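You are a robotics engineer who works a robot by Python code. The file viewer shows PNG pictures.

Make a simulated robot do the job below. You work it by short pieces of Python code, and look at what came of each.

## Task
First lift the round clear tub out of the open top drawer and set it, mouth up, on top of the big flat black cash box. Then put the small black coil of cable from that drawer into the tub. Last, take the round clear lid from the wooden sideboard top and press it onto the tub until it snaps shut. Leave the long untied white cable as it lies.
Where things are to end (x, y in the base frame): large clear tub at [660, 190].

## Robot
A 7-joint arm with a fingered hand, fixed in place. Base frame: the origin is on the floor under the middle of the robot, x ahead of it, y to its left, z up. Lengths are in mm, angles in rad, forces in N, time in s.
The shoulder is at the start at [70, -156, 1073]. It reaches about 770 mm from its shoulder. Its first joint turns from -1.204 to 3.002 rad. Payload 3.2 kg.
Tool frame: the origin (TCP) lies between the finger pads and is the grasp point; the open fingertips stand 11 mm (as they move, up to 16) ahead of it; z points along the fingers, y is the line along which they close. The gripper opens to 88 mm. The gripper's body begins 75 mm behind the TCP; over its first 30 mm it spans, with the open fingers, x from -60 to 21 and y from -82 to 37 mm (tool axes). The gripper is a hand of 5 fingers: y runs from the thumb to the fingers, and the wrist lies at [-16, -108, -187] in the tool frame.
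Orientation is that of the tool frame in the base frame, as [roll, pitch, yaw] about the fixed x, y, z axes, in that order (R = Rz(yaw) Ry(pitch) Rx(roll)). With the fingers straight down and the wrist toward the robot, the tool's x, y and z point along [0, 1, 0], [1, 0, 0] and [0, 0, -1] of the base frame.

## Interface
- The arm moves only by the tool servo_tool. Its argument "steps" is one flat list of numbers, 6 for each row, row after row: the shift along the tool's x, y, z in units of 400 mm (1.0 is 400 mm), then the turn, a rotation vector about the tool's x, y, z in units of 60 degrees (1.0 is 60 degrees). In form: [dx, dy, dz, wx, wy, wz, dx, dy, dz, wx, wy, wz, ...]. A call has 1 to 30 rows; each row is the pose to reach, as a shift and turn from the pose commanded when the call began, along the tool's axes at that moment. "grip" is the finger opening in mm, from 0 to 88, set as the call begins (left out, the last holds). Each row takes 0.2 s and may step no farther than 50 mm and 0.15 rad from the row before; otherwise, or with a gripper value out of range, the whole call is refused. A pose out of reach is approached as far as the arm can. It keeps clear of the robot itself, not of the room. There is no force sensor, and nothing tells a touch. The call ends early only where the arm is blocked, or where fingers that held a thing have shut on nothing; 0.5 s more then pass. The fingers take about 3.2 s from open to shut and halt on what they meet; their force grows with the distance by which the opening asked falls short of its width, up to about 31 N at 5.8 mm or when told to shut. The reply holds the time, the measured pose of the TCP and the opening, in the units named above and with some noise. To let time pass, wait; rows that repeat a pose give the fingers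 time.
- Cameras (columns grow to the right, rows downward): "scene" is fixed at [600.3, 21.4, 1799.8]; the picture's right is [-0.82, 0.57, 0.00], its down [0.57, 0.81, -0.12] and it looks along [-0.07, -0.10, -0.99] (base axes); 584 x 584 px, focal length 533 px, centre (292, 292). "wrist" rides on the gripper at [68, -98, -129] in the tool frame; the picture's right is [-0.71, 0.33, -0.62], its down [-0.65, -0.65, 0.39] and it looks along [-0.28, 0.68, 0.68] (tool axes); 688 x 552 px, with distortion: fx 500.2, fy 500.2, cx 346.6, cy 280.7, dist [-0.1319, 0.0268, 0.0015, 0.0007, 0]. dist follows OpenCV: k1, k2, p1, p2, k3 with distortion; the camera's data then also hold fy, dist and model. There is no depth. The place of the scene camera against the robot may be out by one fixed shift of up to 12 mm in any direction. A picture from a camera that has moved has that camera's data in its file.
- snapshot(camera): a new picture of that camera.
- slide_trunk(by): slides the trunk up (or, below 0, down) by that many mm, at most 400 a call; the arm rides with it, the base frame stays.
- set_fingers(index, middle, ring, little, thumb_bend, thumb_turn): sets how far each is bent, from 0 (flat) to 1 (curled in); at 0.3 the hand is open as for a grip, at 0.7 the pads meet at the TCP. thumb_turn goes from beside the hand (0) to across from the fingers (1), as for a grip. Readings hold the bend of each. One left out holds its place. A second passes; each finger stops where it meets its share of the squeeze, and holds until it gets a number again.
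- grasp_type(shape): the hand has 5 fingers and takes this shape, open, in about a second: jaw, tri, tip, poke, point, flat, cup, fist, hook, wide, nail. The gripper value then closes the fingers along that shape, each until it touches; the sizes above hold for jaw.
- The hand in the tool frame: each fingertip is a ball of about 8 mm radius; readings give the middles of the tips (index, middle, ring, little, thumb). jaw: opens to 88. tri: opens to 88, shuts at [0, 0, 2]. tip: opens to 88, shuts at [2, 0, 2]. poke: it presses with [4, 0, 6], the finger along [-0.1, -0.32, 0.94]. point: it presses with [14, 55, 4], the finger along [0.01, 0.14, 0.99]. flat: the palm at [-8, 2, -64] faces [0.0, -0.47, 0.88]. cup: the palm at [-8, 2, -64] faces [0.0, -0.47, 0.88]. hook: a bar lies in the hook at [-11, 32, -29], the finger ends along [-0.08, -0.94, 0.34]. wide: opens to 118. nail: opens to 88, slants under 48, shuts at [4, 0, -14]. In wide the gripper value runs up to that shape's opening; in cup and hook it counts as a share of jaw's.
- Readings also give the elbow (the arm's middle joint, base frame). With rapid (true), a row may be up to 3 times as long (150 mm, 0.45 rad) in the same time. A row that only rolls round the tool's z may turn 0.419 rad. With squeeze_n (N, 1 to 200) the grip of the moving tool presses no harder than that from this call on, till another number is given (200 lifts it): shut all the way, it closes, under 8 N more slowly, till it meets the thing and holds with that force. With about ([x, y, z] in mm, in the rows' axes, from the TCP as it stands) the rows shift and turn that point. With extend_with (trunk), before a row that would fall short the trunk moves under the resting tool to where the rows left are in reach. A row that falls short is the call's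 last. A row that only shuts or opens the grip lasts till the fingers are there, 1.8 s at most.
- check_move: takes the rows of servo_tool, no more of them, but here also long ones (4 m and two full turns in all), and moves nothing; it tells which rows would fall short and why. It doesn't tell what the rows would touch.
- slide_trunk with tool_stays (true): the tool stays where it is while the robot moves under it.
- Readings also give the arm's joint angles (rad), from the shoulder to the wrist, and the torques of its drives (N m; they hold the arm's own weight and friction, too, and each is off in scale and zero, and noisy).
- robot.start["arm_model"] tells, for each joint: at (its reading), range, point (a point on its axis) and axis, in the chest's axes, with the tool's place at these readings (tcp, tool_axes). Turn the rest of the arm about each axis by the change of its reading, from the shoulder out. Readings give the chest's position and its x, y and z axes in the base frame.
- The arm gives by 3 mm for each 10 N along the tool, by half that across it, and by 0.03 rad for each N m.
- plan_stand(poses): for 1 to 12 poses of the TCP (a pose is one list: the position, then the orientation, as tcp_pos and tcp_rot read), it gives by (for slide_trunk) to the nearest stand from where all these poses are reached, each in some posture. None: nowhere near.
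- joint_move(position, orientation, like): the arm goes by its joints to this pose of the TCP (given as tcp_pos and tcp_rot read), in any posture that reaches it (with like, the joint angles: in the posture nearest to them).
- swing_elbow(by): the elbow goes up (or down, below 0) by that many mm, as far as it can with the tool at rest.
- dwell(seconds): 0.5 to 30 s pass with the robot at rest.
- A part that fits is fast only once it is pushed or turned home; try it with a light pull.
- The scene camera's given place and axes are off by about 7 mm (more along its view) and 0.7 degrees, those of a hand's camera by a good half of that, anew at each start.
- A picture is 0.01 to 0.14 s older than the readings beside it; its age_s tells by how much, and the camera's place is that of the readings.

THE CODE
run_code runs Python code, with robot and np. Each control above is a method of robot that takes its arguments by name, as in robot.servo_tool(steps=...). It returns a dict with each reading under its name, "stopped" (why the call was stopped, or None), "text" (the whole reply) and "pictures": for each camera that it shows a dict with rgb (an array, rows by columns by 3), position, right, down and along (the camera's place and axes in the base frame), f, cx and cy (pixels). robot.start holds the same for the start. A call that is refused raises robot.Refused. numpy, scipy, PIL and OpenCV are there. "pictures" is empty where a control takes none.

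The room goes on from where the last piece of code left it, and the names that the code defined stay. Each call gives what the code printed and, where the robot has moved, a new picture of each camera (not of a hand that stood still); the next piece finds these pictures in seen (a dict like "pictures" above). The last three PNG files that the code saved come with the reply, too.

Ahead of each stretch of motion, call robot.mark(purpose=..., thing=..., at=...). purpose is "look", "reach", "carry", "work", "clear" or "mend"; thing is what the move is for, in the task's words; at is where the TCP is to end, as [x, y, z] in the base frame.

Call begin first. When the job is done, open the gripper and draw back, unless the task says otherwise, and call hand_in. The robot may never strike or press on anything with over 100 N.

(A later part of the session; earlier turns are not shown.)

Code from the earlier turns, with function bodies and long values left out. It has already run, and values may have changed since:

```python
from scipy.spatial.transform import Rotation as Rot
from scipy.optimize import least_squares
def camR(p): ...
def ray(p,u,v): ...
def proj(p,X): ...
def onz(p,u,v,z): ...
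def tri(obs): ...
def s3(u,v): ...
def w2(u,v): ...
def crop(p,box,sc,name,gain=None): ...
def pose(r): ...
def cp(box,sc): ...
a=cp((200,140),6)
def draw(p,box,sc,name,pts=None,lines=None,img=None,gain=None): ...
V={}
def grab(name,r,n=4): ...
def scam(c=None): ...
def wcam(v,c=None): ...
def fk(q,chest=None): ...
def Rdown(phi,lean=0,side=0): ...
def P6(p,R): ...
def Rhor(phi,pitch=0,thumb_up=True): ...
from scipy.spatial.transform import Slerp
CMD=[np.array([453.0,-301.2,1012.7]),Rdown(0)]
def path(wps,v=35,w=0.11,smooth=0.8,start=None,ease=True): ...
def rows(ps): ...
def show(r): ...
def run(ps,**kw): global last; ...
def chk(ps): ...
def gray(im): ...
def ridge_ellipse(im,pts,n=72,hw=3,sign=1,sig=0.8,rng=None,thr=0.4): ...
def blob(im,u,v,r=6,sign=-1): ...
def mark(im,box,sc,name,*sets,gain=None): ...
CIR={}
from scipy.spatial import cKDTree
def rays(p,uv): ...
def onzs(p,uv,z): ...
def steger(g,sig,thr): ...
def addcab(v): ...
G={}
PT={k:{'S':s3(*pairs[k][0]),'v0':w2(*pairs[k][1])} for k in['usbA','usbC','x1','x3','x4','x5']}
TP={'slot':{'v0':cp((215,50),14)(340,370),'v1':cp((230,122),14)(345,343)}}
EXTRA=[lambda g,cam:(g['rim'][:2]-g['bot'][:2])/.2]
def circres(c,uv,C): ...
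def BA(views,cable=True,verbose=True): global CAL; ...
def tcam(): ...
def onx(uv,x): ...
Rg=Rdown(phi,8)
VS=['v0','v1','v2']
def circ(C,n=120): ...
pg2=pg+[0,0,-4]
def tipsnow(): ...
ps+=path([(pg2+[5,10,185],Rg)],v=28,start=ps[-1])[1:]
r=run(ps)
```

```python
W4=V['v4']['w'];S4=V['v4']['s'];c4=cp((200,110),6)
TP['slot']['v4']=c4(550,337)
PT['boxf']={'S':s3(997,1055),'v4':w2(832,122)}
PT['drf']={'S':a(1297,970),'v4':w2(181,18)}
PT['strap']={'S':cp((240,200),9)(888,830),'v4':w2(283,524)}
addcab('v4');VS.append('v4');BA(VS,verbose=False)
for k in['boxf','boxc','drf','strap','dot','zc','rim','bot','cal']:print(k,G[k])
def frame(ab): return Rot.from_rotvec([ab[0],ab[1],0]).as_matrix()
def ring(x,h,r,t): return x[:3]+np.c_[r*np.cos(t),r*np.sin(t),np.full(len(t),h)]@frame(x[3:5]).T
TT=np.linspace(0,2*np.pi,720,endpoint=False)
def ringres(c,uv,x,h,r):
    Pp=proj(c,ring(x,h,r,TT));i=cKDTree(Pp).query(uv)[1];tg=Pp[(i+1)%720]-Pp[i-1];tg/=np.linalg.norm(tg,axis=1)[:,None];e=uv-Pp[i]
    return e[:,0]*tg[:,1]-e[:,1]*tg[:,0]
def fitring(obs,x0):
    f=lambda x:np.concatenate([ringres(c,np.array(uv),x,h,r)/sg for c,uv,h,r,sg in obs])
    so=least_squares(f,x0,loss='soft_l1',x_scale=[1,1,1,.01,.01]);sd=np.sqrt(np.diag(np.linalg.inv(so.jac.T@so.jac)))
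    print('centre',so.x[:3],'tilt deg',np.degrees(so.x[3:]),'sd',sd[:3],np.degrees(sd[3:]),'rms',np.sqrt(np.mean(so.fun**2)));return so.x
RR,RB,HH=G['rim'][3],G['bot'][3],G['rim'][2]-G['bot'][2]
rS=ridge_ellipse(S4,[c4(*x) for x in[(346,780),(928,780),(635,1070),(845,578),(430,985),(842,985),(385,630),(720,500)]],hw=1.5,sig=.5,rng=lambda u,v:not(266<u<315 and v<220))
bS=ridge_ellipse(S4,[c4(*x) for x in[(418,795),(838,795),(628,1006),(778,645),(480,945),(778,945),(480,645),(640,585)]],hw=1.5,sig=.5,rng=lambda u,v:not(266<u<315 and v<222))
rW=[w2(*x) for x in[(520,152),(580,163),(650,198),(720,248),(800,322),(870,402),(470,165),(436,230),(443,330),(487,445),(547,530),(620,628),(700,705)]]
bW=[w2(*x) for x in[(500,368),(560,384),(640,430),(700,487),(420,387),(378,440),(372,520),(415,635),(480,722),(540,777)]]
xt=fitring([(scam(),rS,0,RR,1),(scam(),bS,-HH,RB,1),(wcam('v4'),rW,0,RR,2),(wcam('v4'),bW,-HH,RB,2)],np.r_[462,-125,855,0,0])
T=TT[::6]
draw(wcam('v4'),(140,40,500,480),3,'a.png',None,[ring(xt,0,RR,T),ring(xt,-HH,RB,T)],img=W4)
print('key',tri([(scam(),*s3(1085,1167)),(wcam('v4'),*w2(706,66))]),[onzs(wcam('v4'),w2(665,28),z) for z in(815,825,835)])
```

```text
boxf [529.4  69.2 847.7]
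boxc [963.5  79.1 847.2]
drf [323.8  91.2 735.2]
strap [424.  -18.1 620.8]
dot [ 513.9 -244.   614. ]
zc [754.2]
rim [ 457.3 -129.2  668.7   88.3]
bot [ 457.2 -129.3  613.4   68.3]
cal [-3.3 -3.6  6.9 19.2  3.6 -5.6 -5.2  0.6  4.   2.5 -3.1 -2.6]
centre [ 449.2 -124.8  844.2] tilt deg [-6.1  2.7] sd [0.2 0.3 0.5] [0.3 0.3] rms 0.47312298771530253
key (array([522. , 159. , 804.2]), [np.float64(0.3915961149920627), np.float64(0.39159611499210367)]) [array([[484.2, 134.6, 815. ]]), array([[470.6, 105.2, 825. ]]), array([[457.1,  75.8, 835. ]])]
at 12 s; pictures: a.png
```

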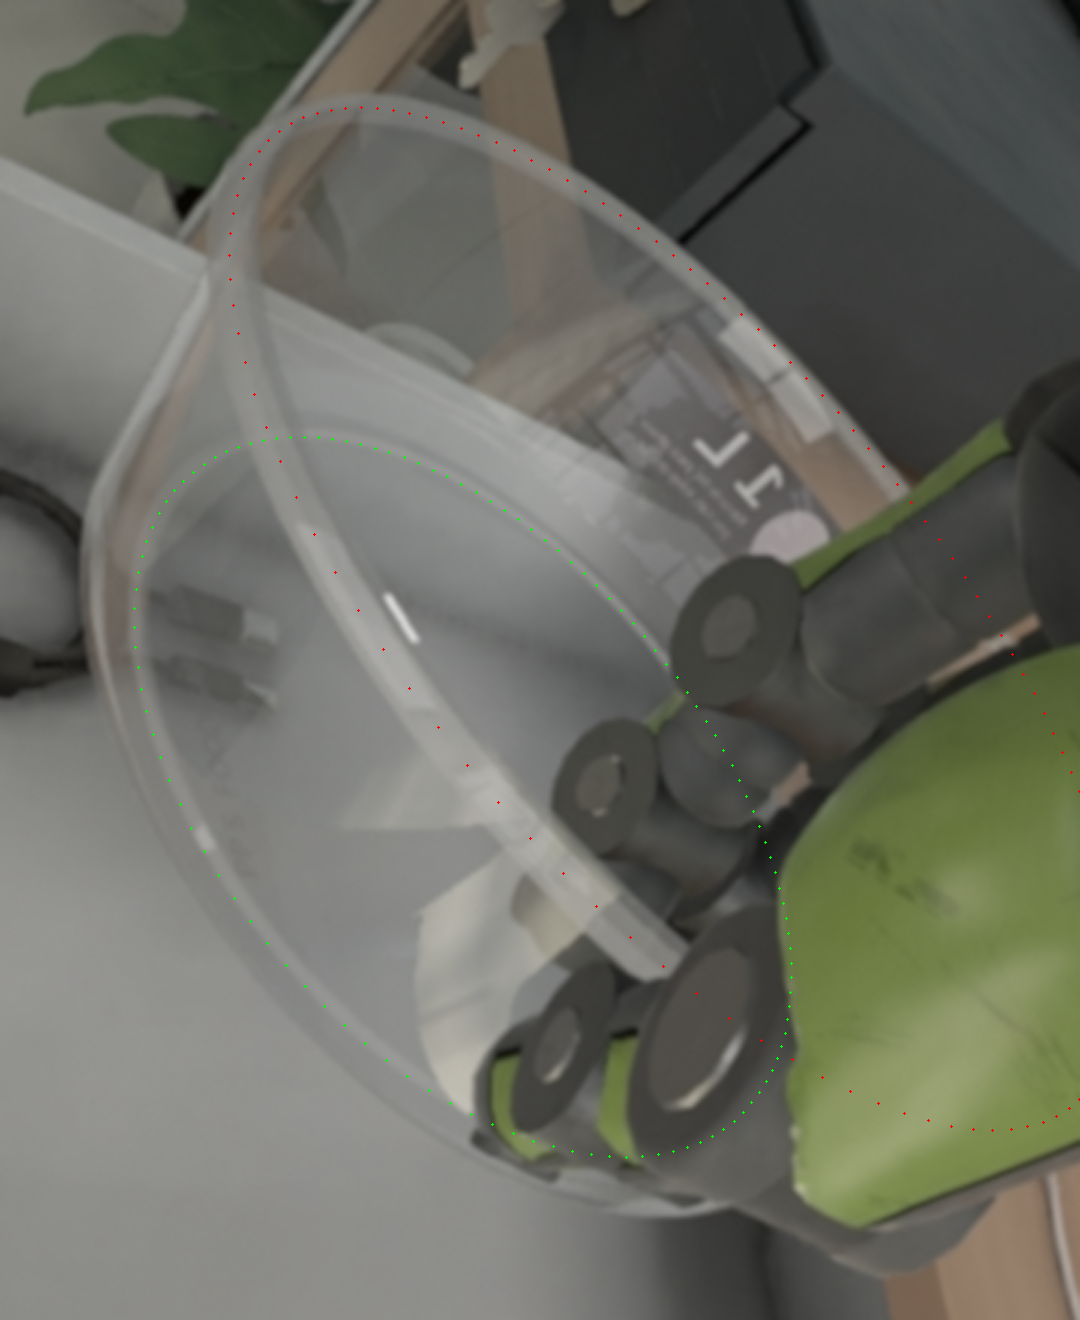

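```python
def inhand(v,x): 
    v=V[v];return v['R'].T@(x[:3]-v['p']),v['R'].T@frame(x[3:5])[:,2]
def level(R,n,to=(0,0,1.)):
    m=R@n;ax=np.cross(m,to);return Rot.from_rotvec(ax/np.linalg.norm(ax)*np.arccos(np.clip(m@to,-1,1))).as_matrix()@R
ct,nt=inhand('v4',xt);Rp=level(Rdown(25,14),nt);pp=np.array([660,190,903.5])-Rp@ct;print(ct,nt,pp)
Rm=Slerp([0,1],Rot.from_matrix([Rg,Rp]))
ps=path([([440,-140,925],Rm(.25).as_matrix()),(pp+[-25,-45,55],Rm(.9).as_matrix()),(pp+[0,0,14],Rp)],v=32,smooth=1.5);chk(ps)
robot.mark(purpose='carry',thing='round clear tub',at=[float(x) for x in pp])
r=run(ps)
grab('v5',r)
def fromhand(v,c,n):
    v=V[v];m=v['R']@n;ax=np.cross([0,0,1],m);ax=ax/np.linalg.norm(ax)*np.arccos(m[2]);return np.r_[v['p']+v['R']@c,ax[:2]]
x5=fromhand('v5',ct,nt)
draw(wcam('v5'),(0,0,688,552),2,'a.png',None,[ring(x5,0,RR,T),ring(x5,-HH,RB,T)],img=V['v5']['w'])
draw(scam(),(230,340,450,540),6,'b.png',None,[ring(x5,0,RR,T),ring(x5,-HH,RB,T)],img=V['v5']['s'])
```

```text
[ 4.7 73.7  4.1] [ 0.   0.2 -1. ] [596.3 155.4 889. ]
17 every row is in reach
fingertips at the last pose, as now bent (base frame): [[589.0, 163.0, 907.0], [605.0, 149.0, 900.0], [613.0, 133.0, 903.0], [636.0, 126.0, 921.0], [581.0, 148.0, 895.0]]
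stopped None t 15.4 pos [595.4 156.4 902.8] err [-0.9  1.  -0.2] roterr(mrad) [1.  0.4 1.8] open 5.3
 q [2.279, -0.182, 0.578, 1.398, -1.662, -0.253, 1.468] tau [15.11, 4.58, 3.03, -4.69, -0.07, 0.26, -0.01] elbow [269.6, -98.9, 1211.8] chest [1.6, 0.1, 1073.0]
 bend [0.76, 0.71, 0.7, 0.53, 0.63, 1.0] tips [[8.4, -3.3, -5.4], [-10.3, 4.2, 3.9], [-28.2, 5.2, 0.5], [-43.9, 26.8, -12.0], [-0.6, -18.0, 4.1]]
at 15 s; pictures: scene, wrist, a.png, b.png
```

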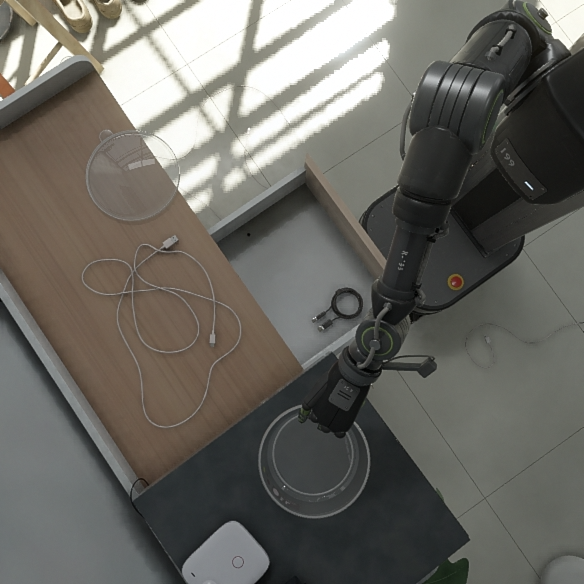

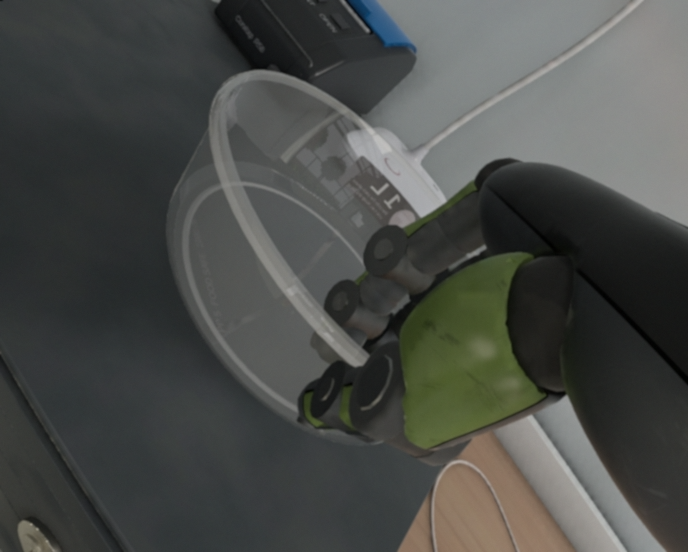

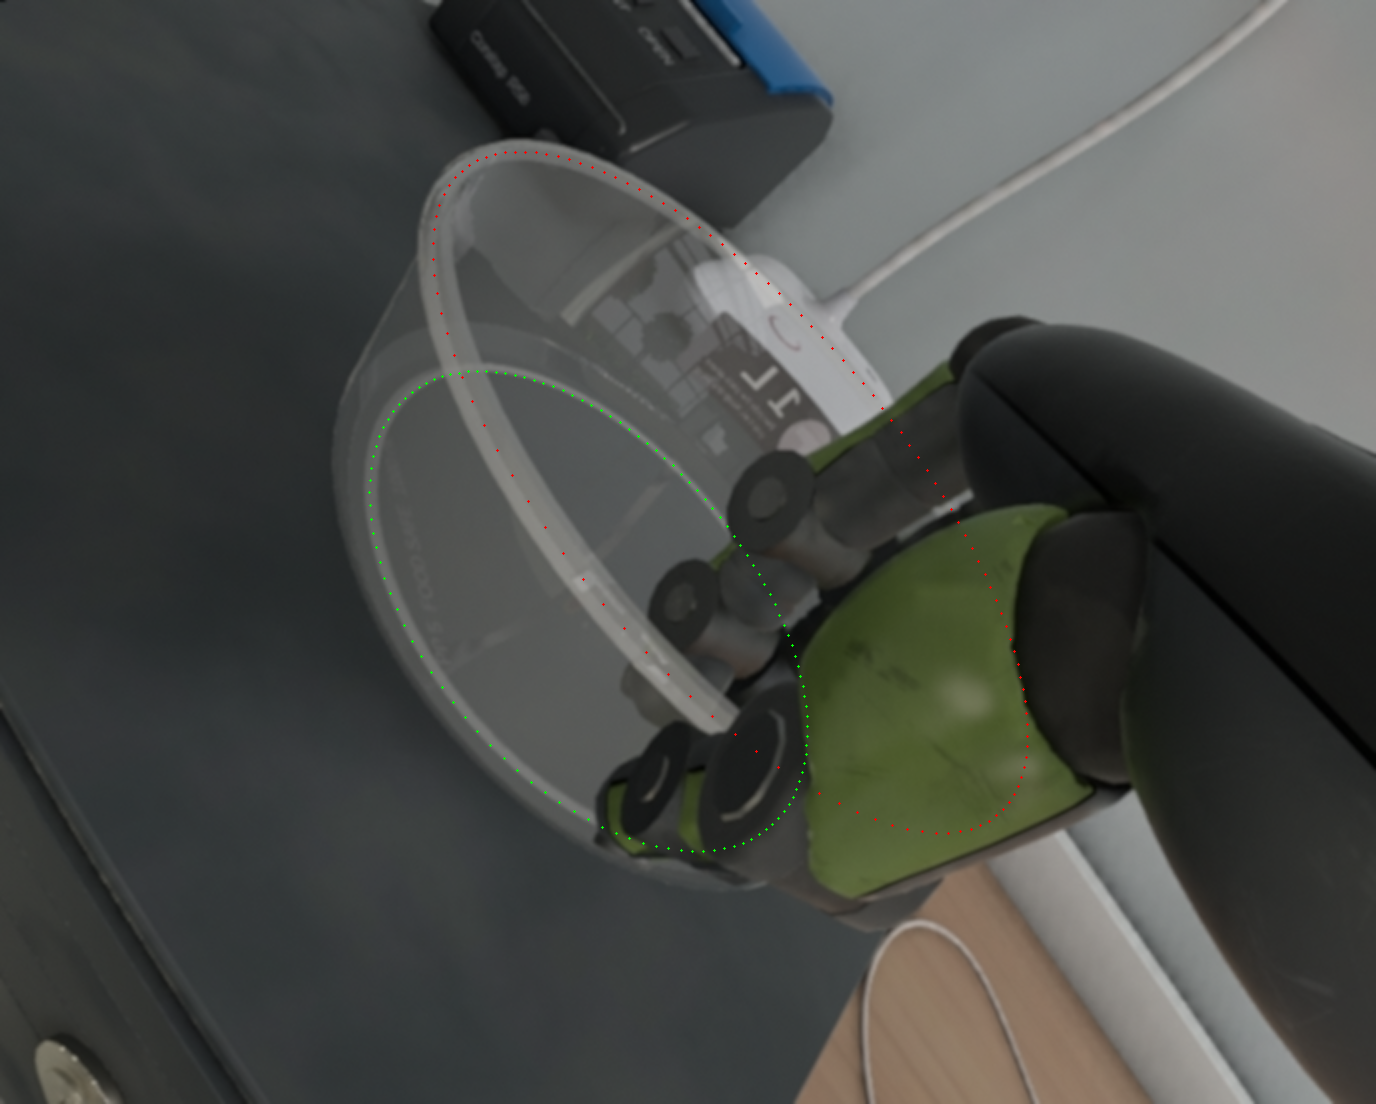

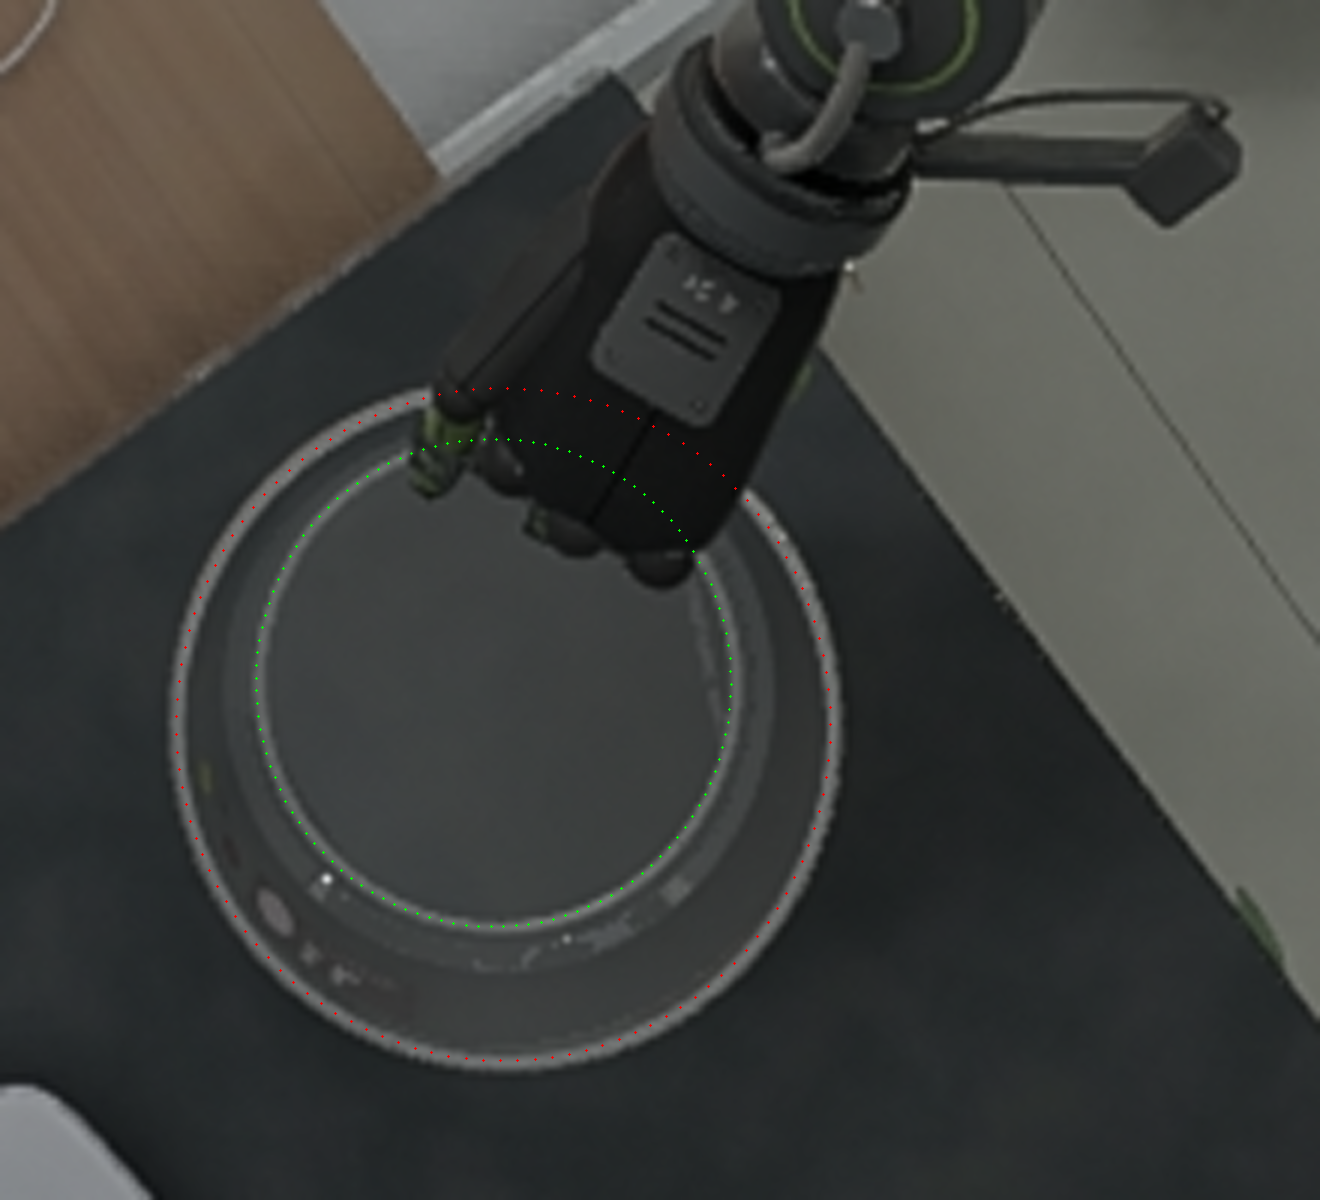

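```python
TP['slot']['v5']=cp((230,340),6)(686,331)
r=run([(pp+[0,0,z],Rp) for z in(10,5,2,0,-1)])
grab('v6',r)
robot.mark(purpose='clear',thing='round clear tub',at=[float(x) for x in pp+[-5,-3,55]])
r=run([(pp+[0,0,-1],Rp)],grip=46)
grab('v7',r)
x6=fromhand('v6',ct,nt)
draw(wcam('v6'),(100,40,500,480),3,'a.png',None,[ring(x6,0,RR,T),ring(x6,-HH,RB,T)],img=V['v6']['w'])
draw(wcam('v7'),(100,40,500,480),3,'c.png',None,[ring(x6,0,RR,T),ring(x6,-HH,RB,T)],img=V['v7']['w'])
draw(scam(),(230,340,450,540),6,'b.png',None,[ring(x6,0,RR,T),ring(x6,-HH,RB,T)],img=V['v7']['s'])
```

```text
stopped None t 16.7 pos [596.6 156.6 888.9] err [0.3 1.2 0.9] roterr(mrad) [ 1.9 -1.4  1.8] open 5.3
 q [2.22, -0.155, 0.606, 1.391, -1.806, -0.283, 1.555] tau [14.23, 4.06, 3.44, -4.69, -0.1, 0.1, 0.0] elbow [277.3, -100.7, 1202.6] chest [1.5, -0.7, 1071.6]
 bend [0.76, 0.71, 0.7, 0.53, 0.63, 1.0] tips [[8.4, -3.3, -5.4], [-10.3, 4.2, 3.9], [-28.2, 5.2, 0.5], [-43.9, 26.8, -12.0], [-0.6, -18.0, 4.1]]
stopped None t 18.6 pos [596.8 156.6 889. ] err [0.5 1.2 1. ] roterr(mrad) [ 1.9 -1.4  1.8] open 45.7
 q [2.22, -0.155, 0.606, 1.391, -1.808, -0.283, 1.557] tau [14.71, 4.57, 3.6, -4.36, -0.05, 0.09, -0.05] elbow [277.3, -100.7, 1202.6] chest [1.6, -0.7, 1071.6]
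 bend [0.49, 0.5, 0.49, 0.42, 0.5, 1.0] tips [[9.2, 30.1, 2.9], [-10.2, 30.2, 3.3], [-27.9, 31.0, 0.9], [-44.6, 39.4, -15.8], [-0.2, -33.0, 3.0]]
at 19 s; pictures: scene, wrist, a.png, c.png, b.png
```

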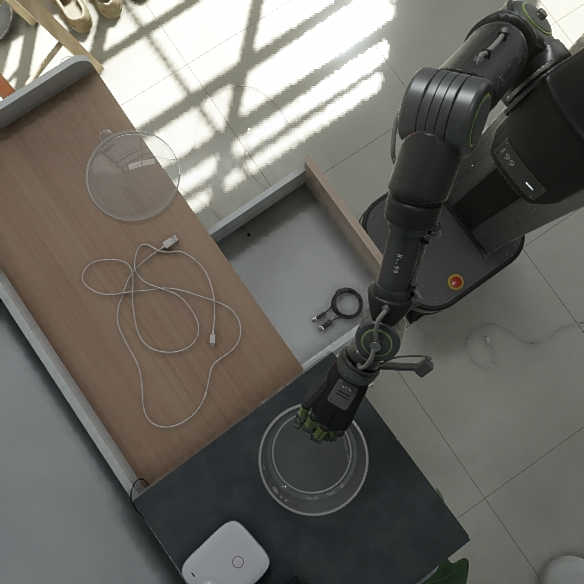

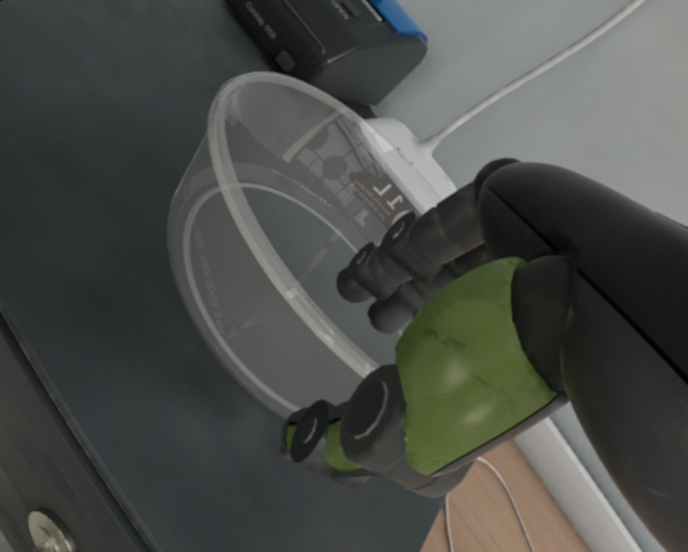

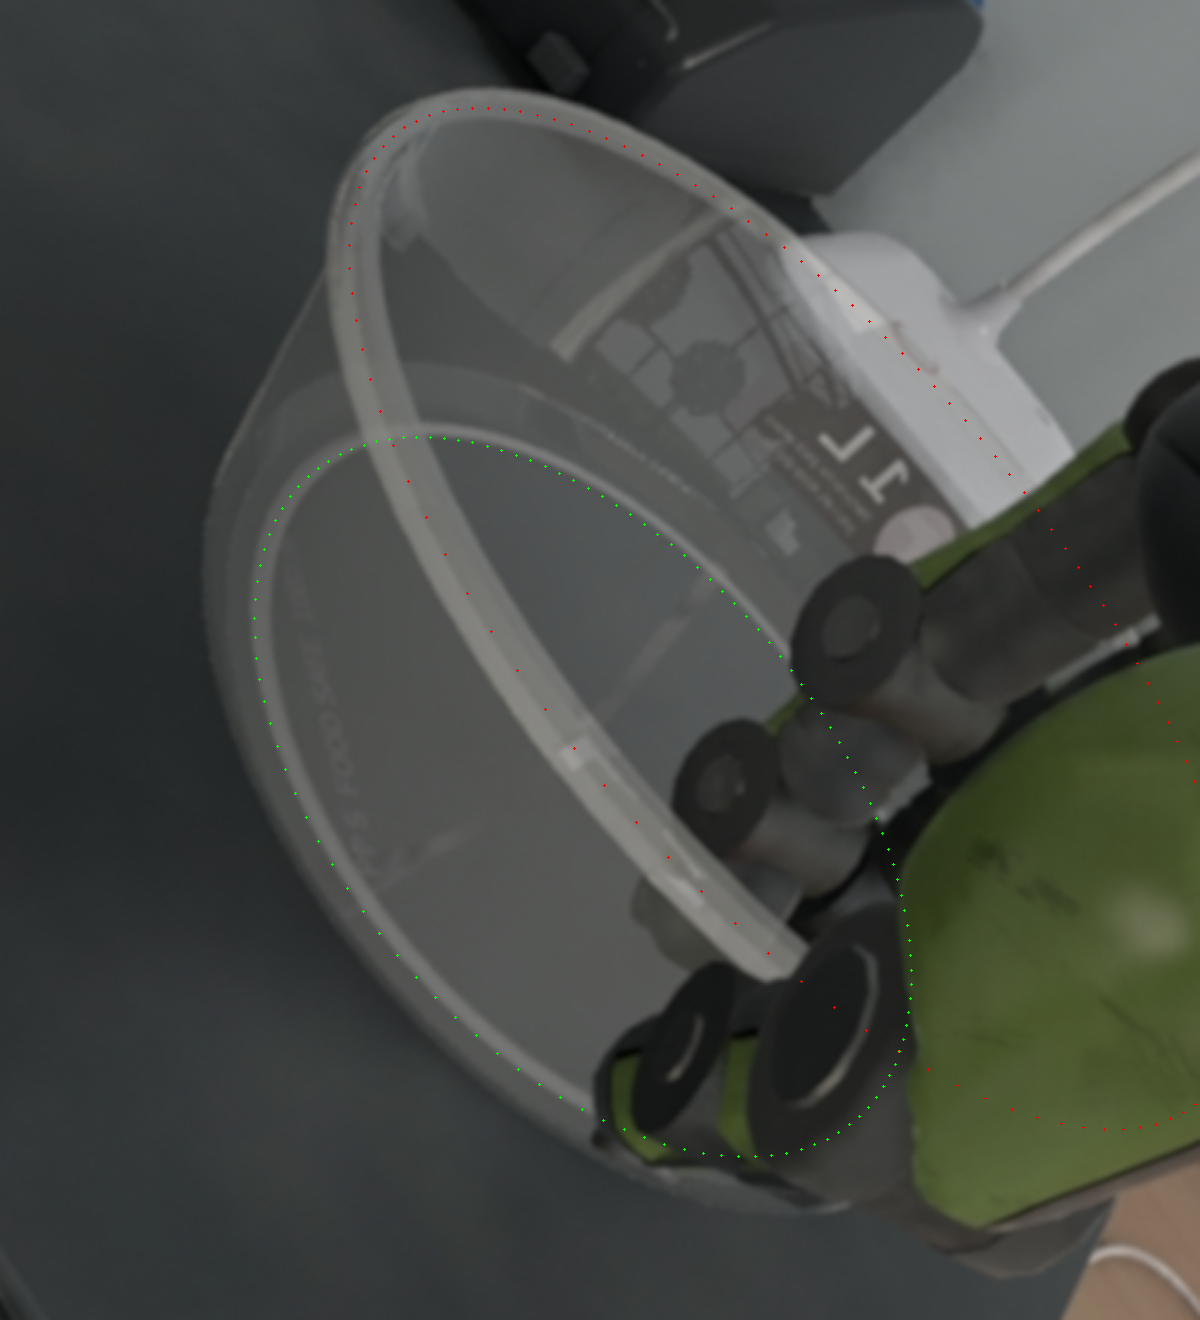

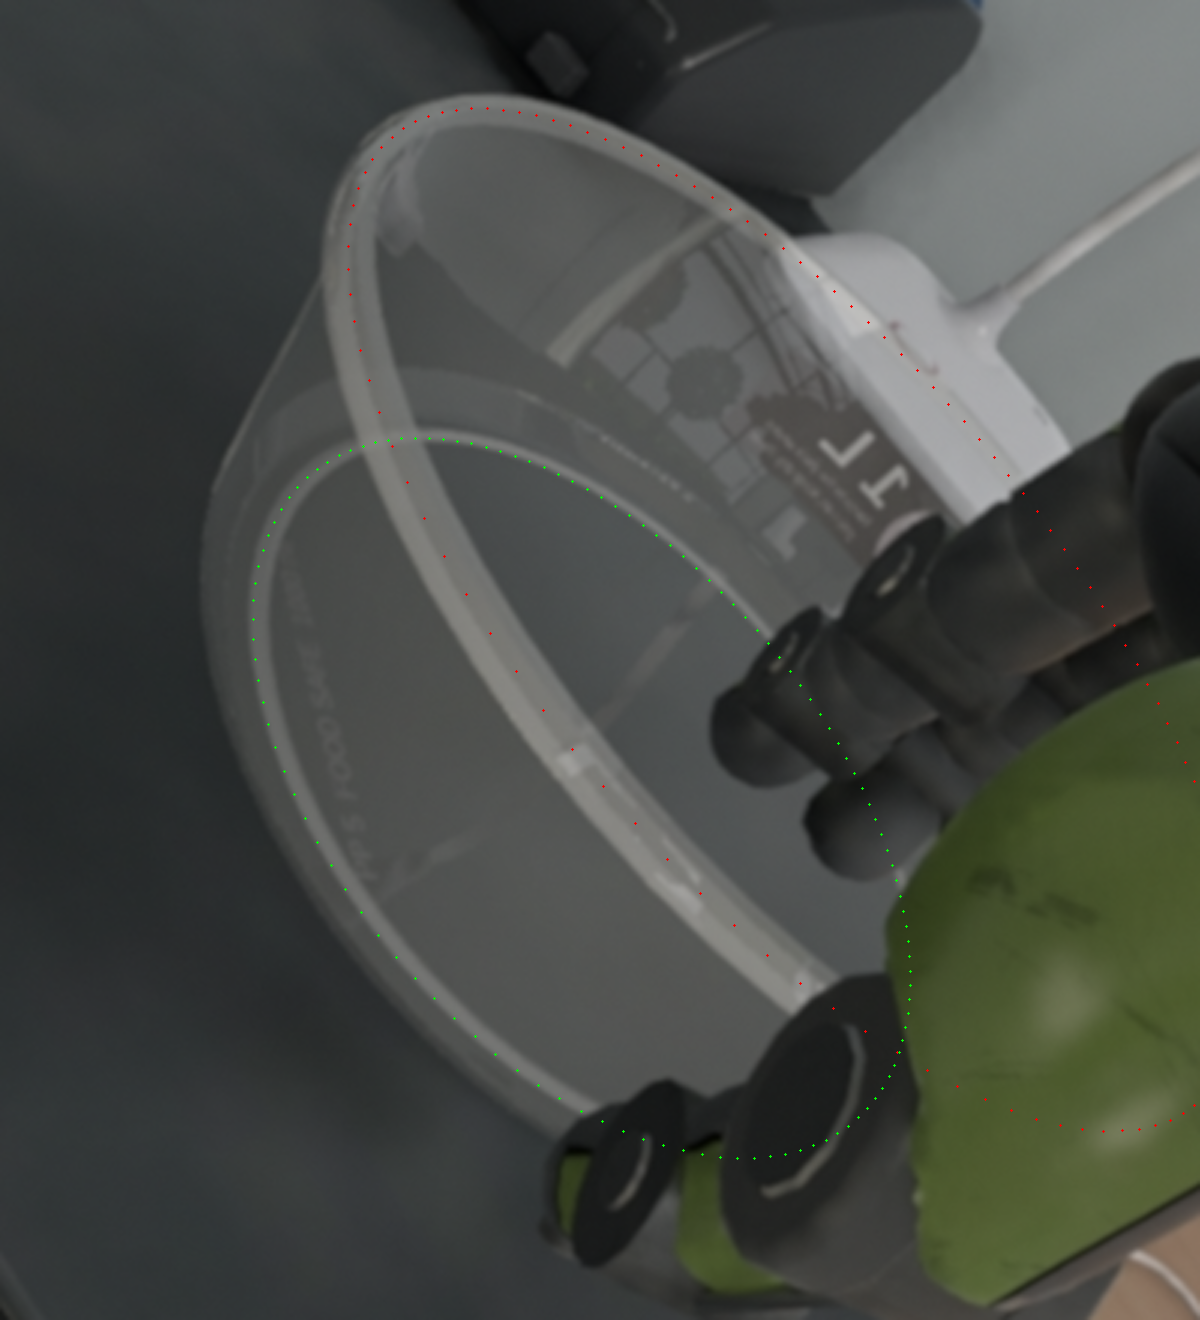

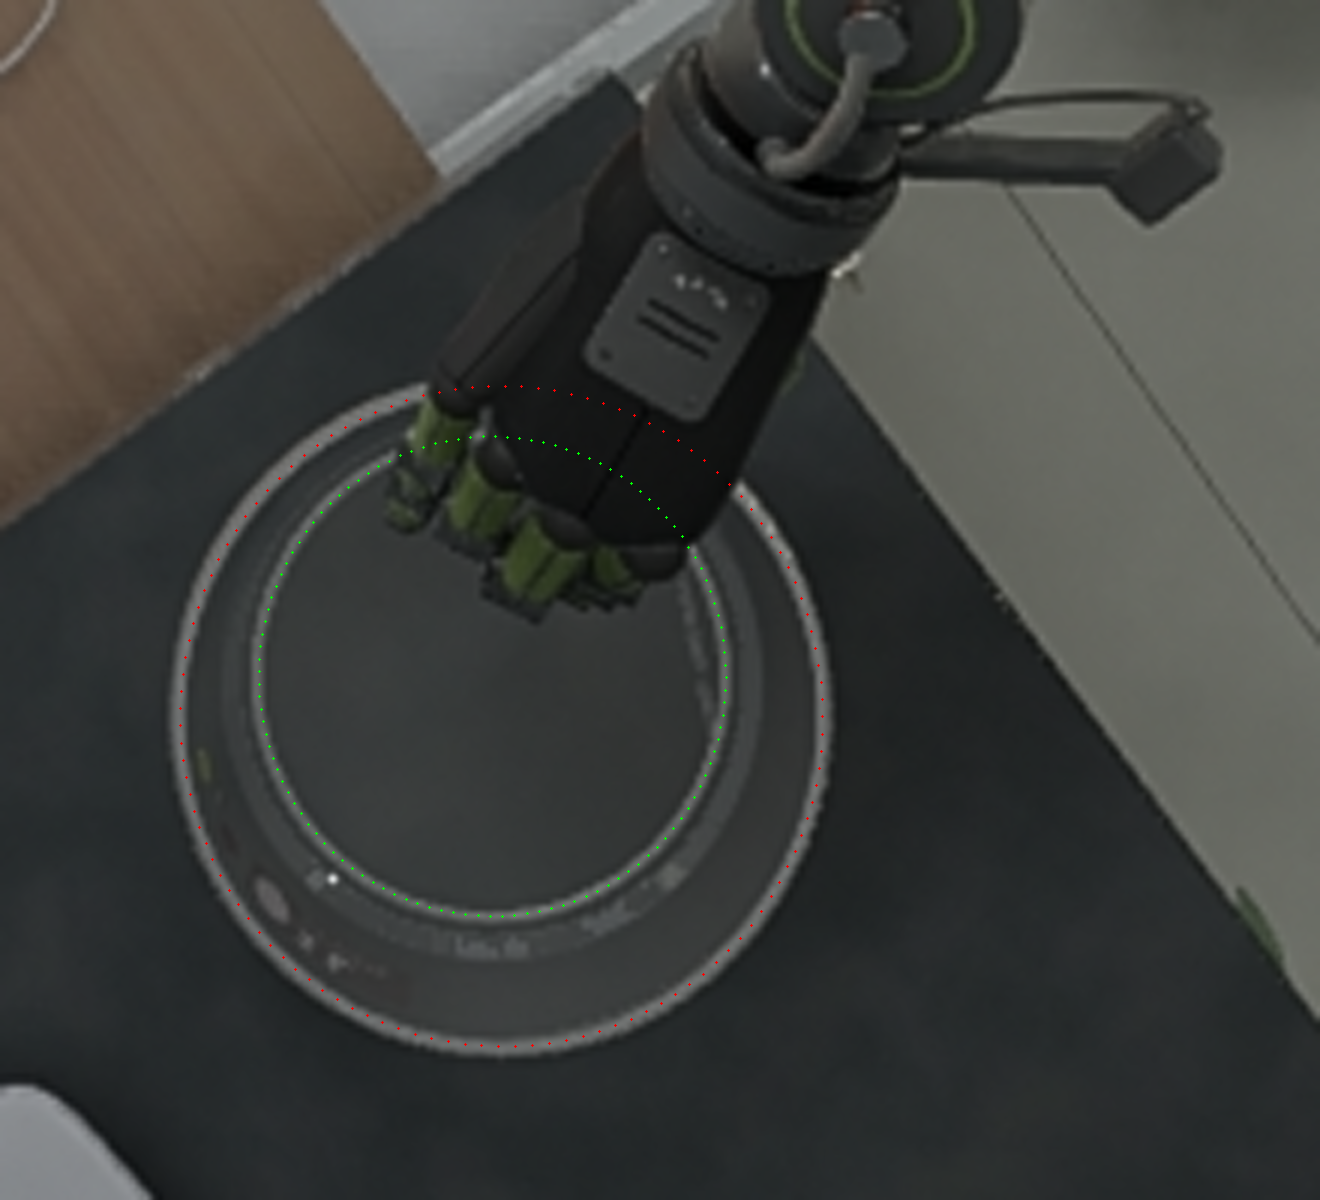

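```python
Rc=Rdown(95,0)
robot.mark(purpose='reach',thing='small black coil of cable',at=[426,-15,625])
ps=path([(pp+[-6,-3,62],Rp),([480,30,915],Rdown(55,6)),([430,-20,770],Rc)],v=35,w=.12,smooth=0.9);chk(ps)
print(np.array([p for p,R in ps[:6]]))
r=run(ps)
r=robot.grasp_type(shape='tri');show(r)
grab('v8',r)
crop(V['v8']['w'],(0,0,688,552),2,'a.png');crop(V['v8']['s'],(230,180,450,540),4,'b.png');
```

```text
15 every row is in reach
fingertips at the last pose, as now bent (base frame): [[419.0, 10.0, 767.0], [437.0, 12.0, 767.0], [455.0, 14.0, 769.0], [472.0, 24.0, 786.0], [433.0, -51.0, 767.0]]
[[595.5 155.  896.1]
 [593.2 153.8 920.4]
 [584.1 145.1 941.5]
 [566.1 125.5 943.1]
 [543.9 100.9 935.9]
 [521.8  76.4 928.6]]
stopped None t 22.1 pos [431.5 -18.3 770.2] err [1.5 1.7 0.2] roterr(mrad) [ 2.6  0.2 -0.7] open 45.0
 q [1.669, 0.822, 1.093, 1.723, -0.918, -0.773, -1.157] tau [12.84, -0.89, 7.04, 0.38, 0.6, 0.32, -0.05] elbow [258.7, -321.5, 1078.6] chest [0.5, -1.3, 1073.0]
 bend [0.49, 0.5, 0.49, 0.49, 0.5, 1.0] tips [[9.2, 30.1, 2.9], [-10.2, 30.2, 3.3], [-27.9, 31.0, 0.9], [-44.0, 31.6, -14.5], [0.1, -30.8, 3.4]]
stopped None t 23.0 pos [431.6 -18.2 770.5] err [1.6 1.8 0.5] roterr(mrad) [ 3.8 -1.7 -3.7] open 86.1
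 q [1.67, 0.822, 1.091, 1.724, -0.918, -0.773, -1.155] tau [12.89, -0.75, 6.94, 0.48, 0.56, 0.32, -0.05] elbow [258.7, -321.5, 1078.6] chest [0.5, -1.2, 1073.0]
 bend [0.32, 0.31, 0.93, 0.93, 0.3, 0.98] tips [[9.2, 46.6, -0.6], [-9.4, 50.4, 4.4], [-27.3, -4.3, -44.3], [-41.7, -6.9, -48.8], [-0.1, -51.6, 1.8]]
at 23 s; pictures: scene, wrist, a.png, b.png
```

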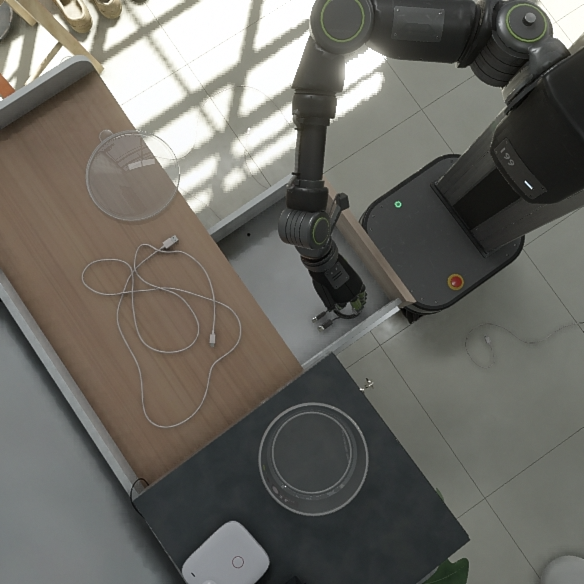

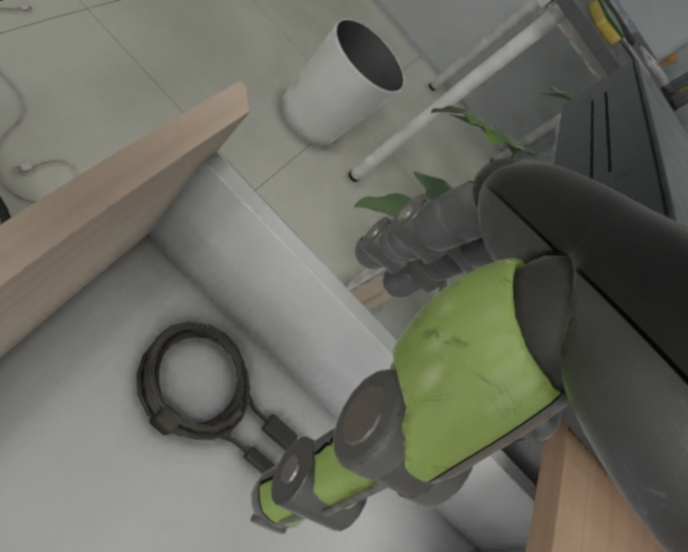

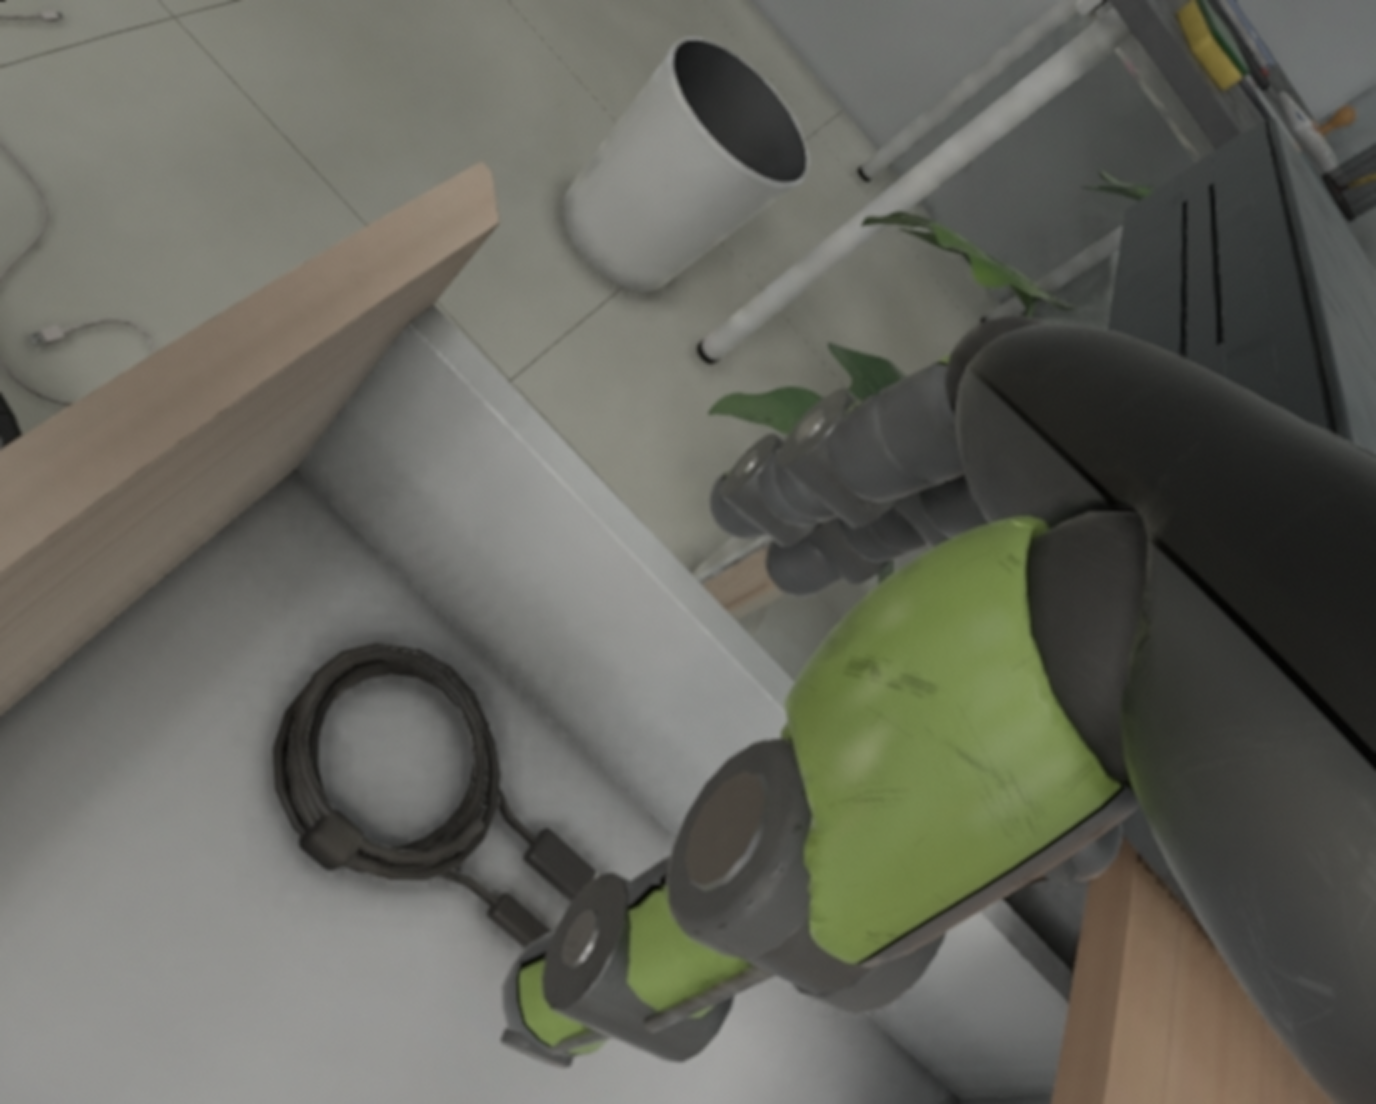

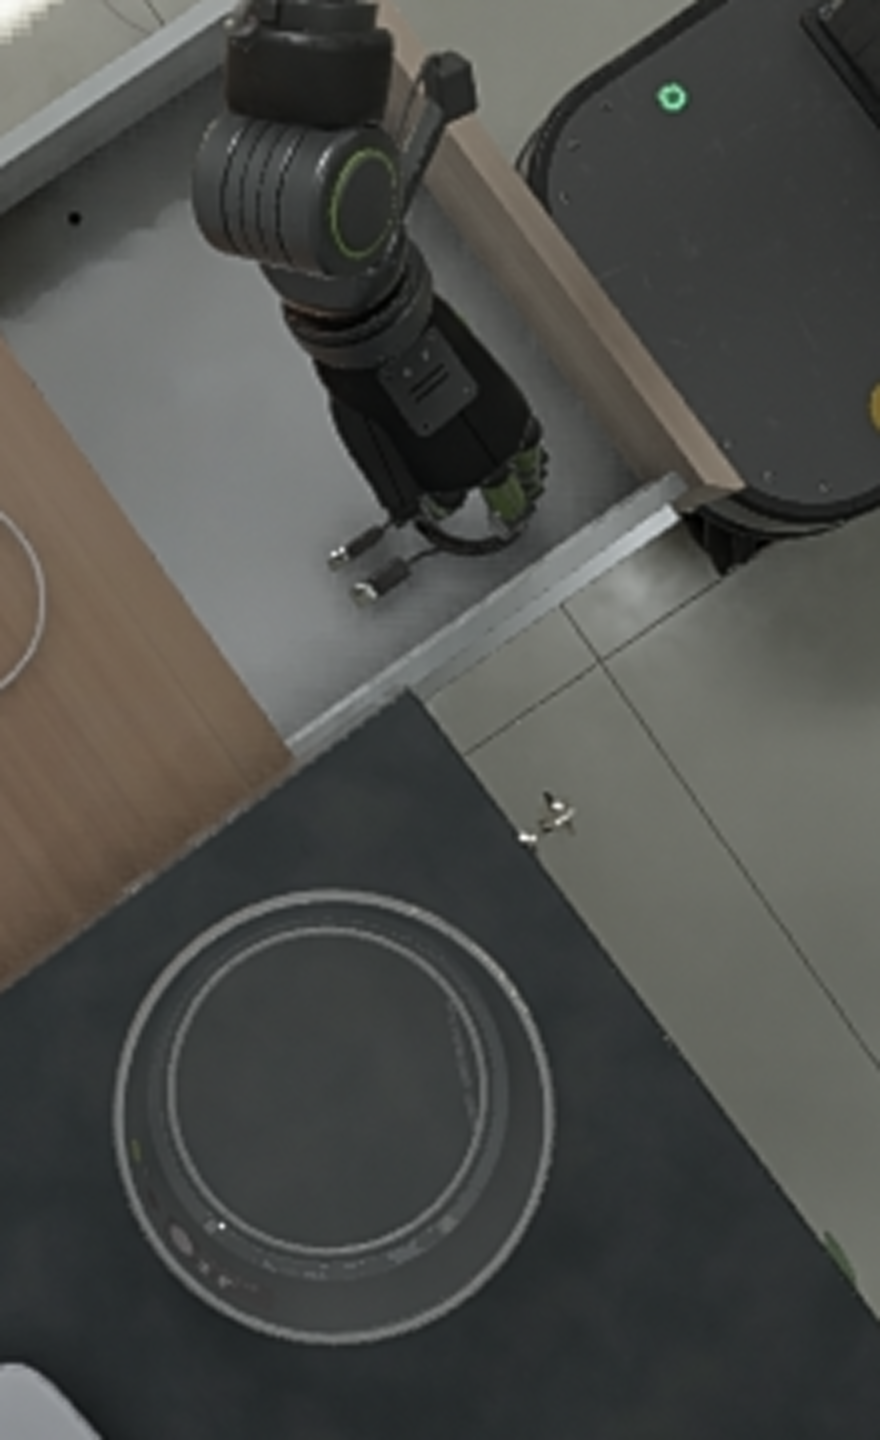

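```python
W8=V['v8']['w'];S8=V['v8']['s'];c8=cp((230,180),4);W7=V['v7']['w'];c7=cp((100,40),3)
TP['slot']['v8']=c8(428,386);TP['slot']['v7']=cp((230,340),6)(678,327)
PT['drf']['v8']=w2(486,162);PT['drf2']={'v8':w2(497,222),'v4':w2(213,59)}
PT['strap']['v8']=w2(332,841);PT['coil']['v8']=w2(387,761)
PT['flc']={'v8':w2(297,468),'v4':w2(146,320)}
CIR['rim2']={'S':ridge_ellipse(S8,[c8(*x) for x in[(118,1118),(549,1118),(333,895),(333,1339),(181,960),(486,960),(486,1275),(181,1275)]],hw=1.5,sig=.7),
  'v7':np.array([c7(*x) for x in[(490,110),(600,140),(700,193),(350,260),(370,400),(440,560),(545,722),(660,860),(770,968)]])}
CIR['bot2']={'S':ridge_ellipse(S8,[c8(*x) for x in[(171,1090),(484,1090),(328,931),(328,1251),(217,977),(439,977),(439,1203),(217,1203)]],hw=1.5,sig=.5),
  'v7':np.array([c7(*x) for x in[(440,437),(550,465),(650,523),(740,604),(320,467),(268,560),(262,660),(300,800),(380,935),(480,1040),(570,1102)]])}
G['rim2']=np.array([660,190,903,88.3]);G['bot2']=np.array([660,190,848,68.3])
EXTRA.append(lambda g,cam:np.r_[(g['rim2'][:2]-g['bot2'][:2])/.2,(g['rim2'][3]-g['rim'][3])/.3,(g['bot2'][3]-g['bot'][3])/.2,(g['rim2'][2]-g['bot2'][2]-g['rim'][2]+g['bot'][2])/1,(g['boxf'][2]-g['boxc'][2])/.5,(g['bot2'][2]-.8-g['boxf'][2])/1])
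VS+=['v5','v7','v8'];BA(VS)
C8=wcam('v8')
for z in(616,619,622,625): print(z,onz(C8,*w2(387,761),z),onz(scam(),*a(883,980),z),onz(wcam('v1'),*cp((0,100),4)(316,200),z))
cc=G['coil']
draw(C8,(120,300,320,490),7,'a.png',None,[circ([*cc,35]),circ([*cc,25])],img=W8,gain=.5)
```

```text
usbA [ 662.2 -288.9  761.1] +- [1.4 1.2 2.6]
usbC [699.3 -82.5 756.9] +- [1.3 1.  2.2]
x1 [ 655.5 -142.7  752.8] +- [1.4 1.  2.4]
x3 [ 682.6 -286.3  762. ] +- [1.6 1.3 3.1]
x4 [ 777.3 -250.3  753.9] +- [1.6 1.3 2.9]
x5 [ 792.6 -258.2  754.5] +- [1.5 1.2 2.6]
dot [ 512.7 -244.7  615. ] +- [0.9 0.7 1.3]
boxc [961.7  78.7 848.8] +- [1.6 1.2 1.3]
plugA [485.5  24.1 618.5] +- [1.3 1.3 2.4]
coil [421.2  12.2 617.5] +- [1.9 3.  5.9]
rim [ 456.1 -129.9  669.5   88.4] +- [0.9 0.7 1.1 0.2]
bot [ 456.  -130.1  614.5   68.3] +- [0.9 0.7 1.3 0.2]
slot [ -14.3  -17.7 -113. ] +- [0.6 0.8 2.1]
zc [755.2] +- [1.1]
cal [-3.9 -3.2  7.4 18.3  4.2 -5.1 -5.  -0.7  3.1  2.4 -3.9 -3.8] +- [1.9 2.1 1.9 2.  1.9 1.6 0.6 0.8 1.  1.4 1.4 2.1]
dv0 [-0.1 -0.8  0.  -0.6  1.4 -1. ] +- [0.4 0.7 0.4 1.5 1.5 1.5]
dv1 [-0.   0.3 -0.5 -0.3 -1.2  1.2] +- [0.4 0.4 0.4 1.4 1.4 1.4]
dv2 [-0.4  0.  -0.2  1.   0.6  0.4] +- [0.5 0.4 0.5 2.  2.  1.9]
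lab1 [486.8 -50.  656.2] +- [1.6 1.8 1.8]
lab2 [485.4 -53.6 635.5] +- [1.7 2.  2. ]
dv4 [ 0.1  0.5  0.5  1.3  0.6 -0. ] +- [0.4 0.5 0.4 1.5 1.4 1.4]
boxf [528.   68.7 848.8] +- [1.2 1.  1.2]
drf [322.5  90.6 735.4] +- [1.1 1.3 1.5]
strap [422.3 -18.7 621.9] +- [1.  1.1 2.2]
rim2 [659.6 190.2 904.3  88.8] +- [1.1 0.7 1.1 0.2]
bot2 [659.6 190.1 849.9  68.4] +- [1.1 0.8 1.2 0.2]
dv5 [-0.2  0.1  0.  -0.2 -0.3 -0.2] +- [0.5 0.4 0.5 2.  2.  2. ]
dv7 [-0.1 -0.1  0.  -0.7  0.3 -0.2] +- [0.4 0.4 0.5 1.9 1.9 2. ]
dv8 [ 1.1 -0.2  0.  -0.2 -0.1  0.4] +- [0.7 0.5 0.5 1.9 1.9 2. ]
drf2 [336.6  79.6 733.6] +- [1.2 3.7 2.9]
flc [345.5  31.3 665.5] +- [1.3 2.8 4.5]
{'cal': (12, 1.01), 'dv0': (6, 0.77), 'dv1': (6, 0.55), 'dv2': (6, 0.42), 'dv4': (6, 0.67), 'dv5': (6, 0.19), 'dv7': (6, 0.21), 'dv8': (6, 0.93), 'usbA': (4, 0.48), 'usbC': (4, 0.11), 'x1': (4, 0.78), 'x3': (4, 1.5), 'x4': (4, 1.17), 'x5': (4, 0.51), 'dot': (8, 0.48), 'boxc': (4, 0.58), 'plugA': (4, 0.14), 'coil': (6, 0.21), 'lab1': (4, 0.0), 'lab2': (4, 0.33), 'boxf': (4, 0.04), 'drf': (6, 0.4), 'strap': (6, 0.41), 'drf2': (4, 0.39), 'flc': (4, 6.31), 'slot': (14, 0.59), 'KP': (12, 0.51), 'rimS': (72, 0.18), 'rimv1': (69, 0.42), 'rimv0': (5, 1.01), 'rimv2': (5, 0.1), 'botS': (72, 0.18), 'botv1': (72, 0.15), 'rim2S': (72, 0.12), 'rim2v7': (9, 0.39), 'bot2S': (72, 0.08), 'bot2v7': (11, 0.47), 'cabv0': (1550, 0.18), 'cabv1': (372, 0.2), 'cabv4': (630, 0.26), 'ex0': (2, 0.61), 'ex1': (7, 0.57)}
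616 [420.8  13.  616. ] [421.2  12.2 616. ] [422.7  13.4 616. ]
619 [420.3  11.6 619. ] [421.7  12.2 619. ] [422.1  11.1 619. ]
622 [419.8  10.2 622. ] [422.1  12.2 622. ] [421.4   8.8 622. ]
625 [419.3   8.7 625. ] [422.6  12.2 625. ] [420.8   6.5 625. ]
at 23 s; pictures: a.png
```

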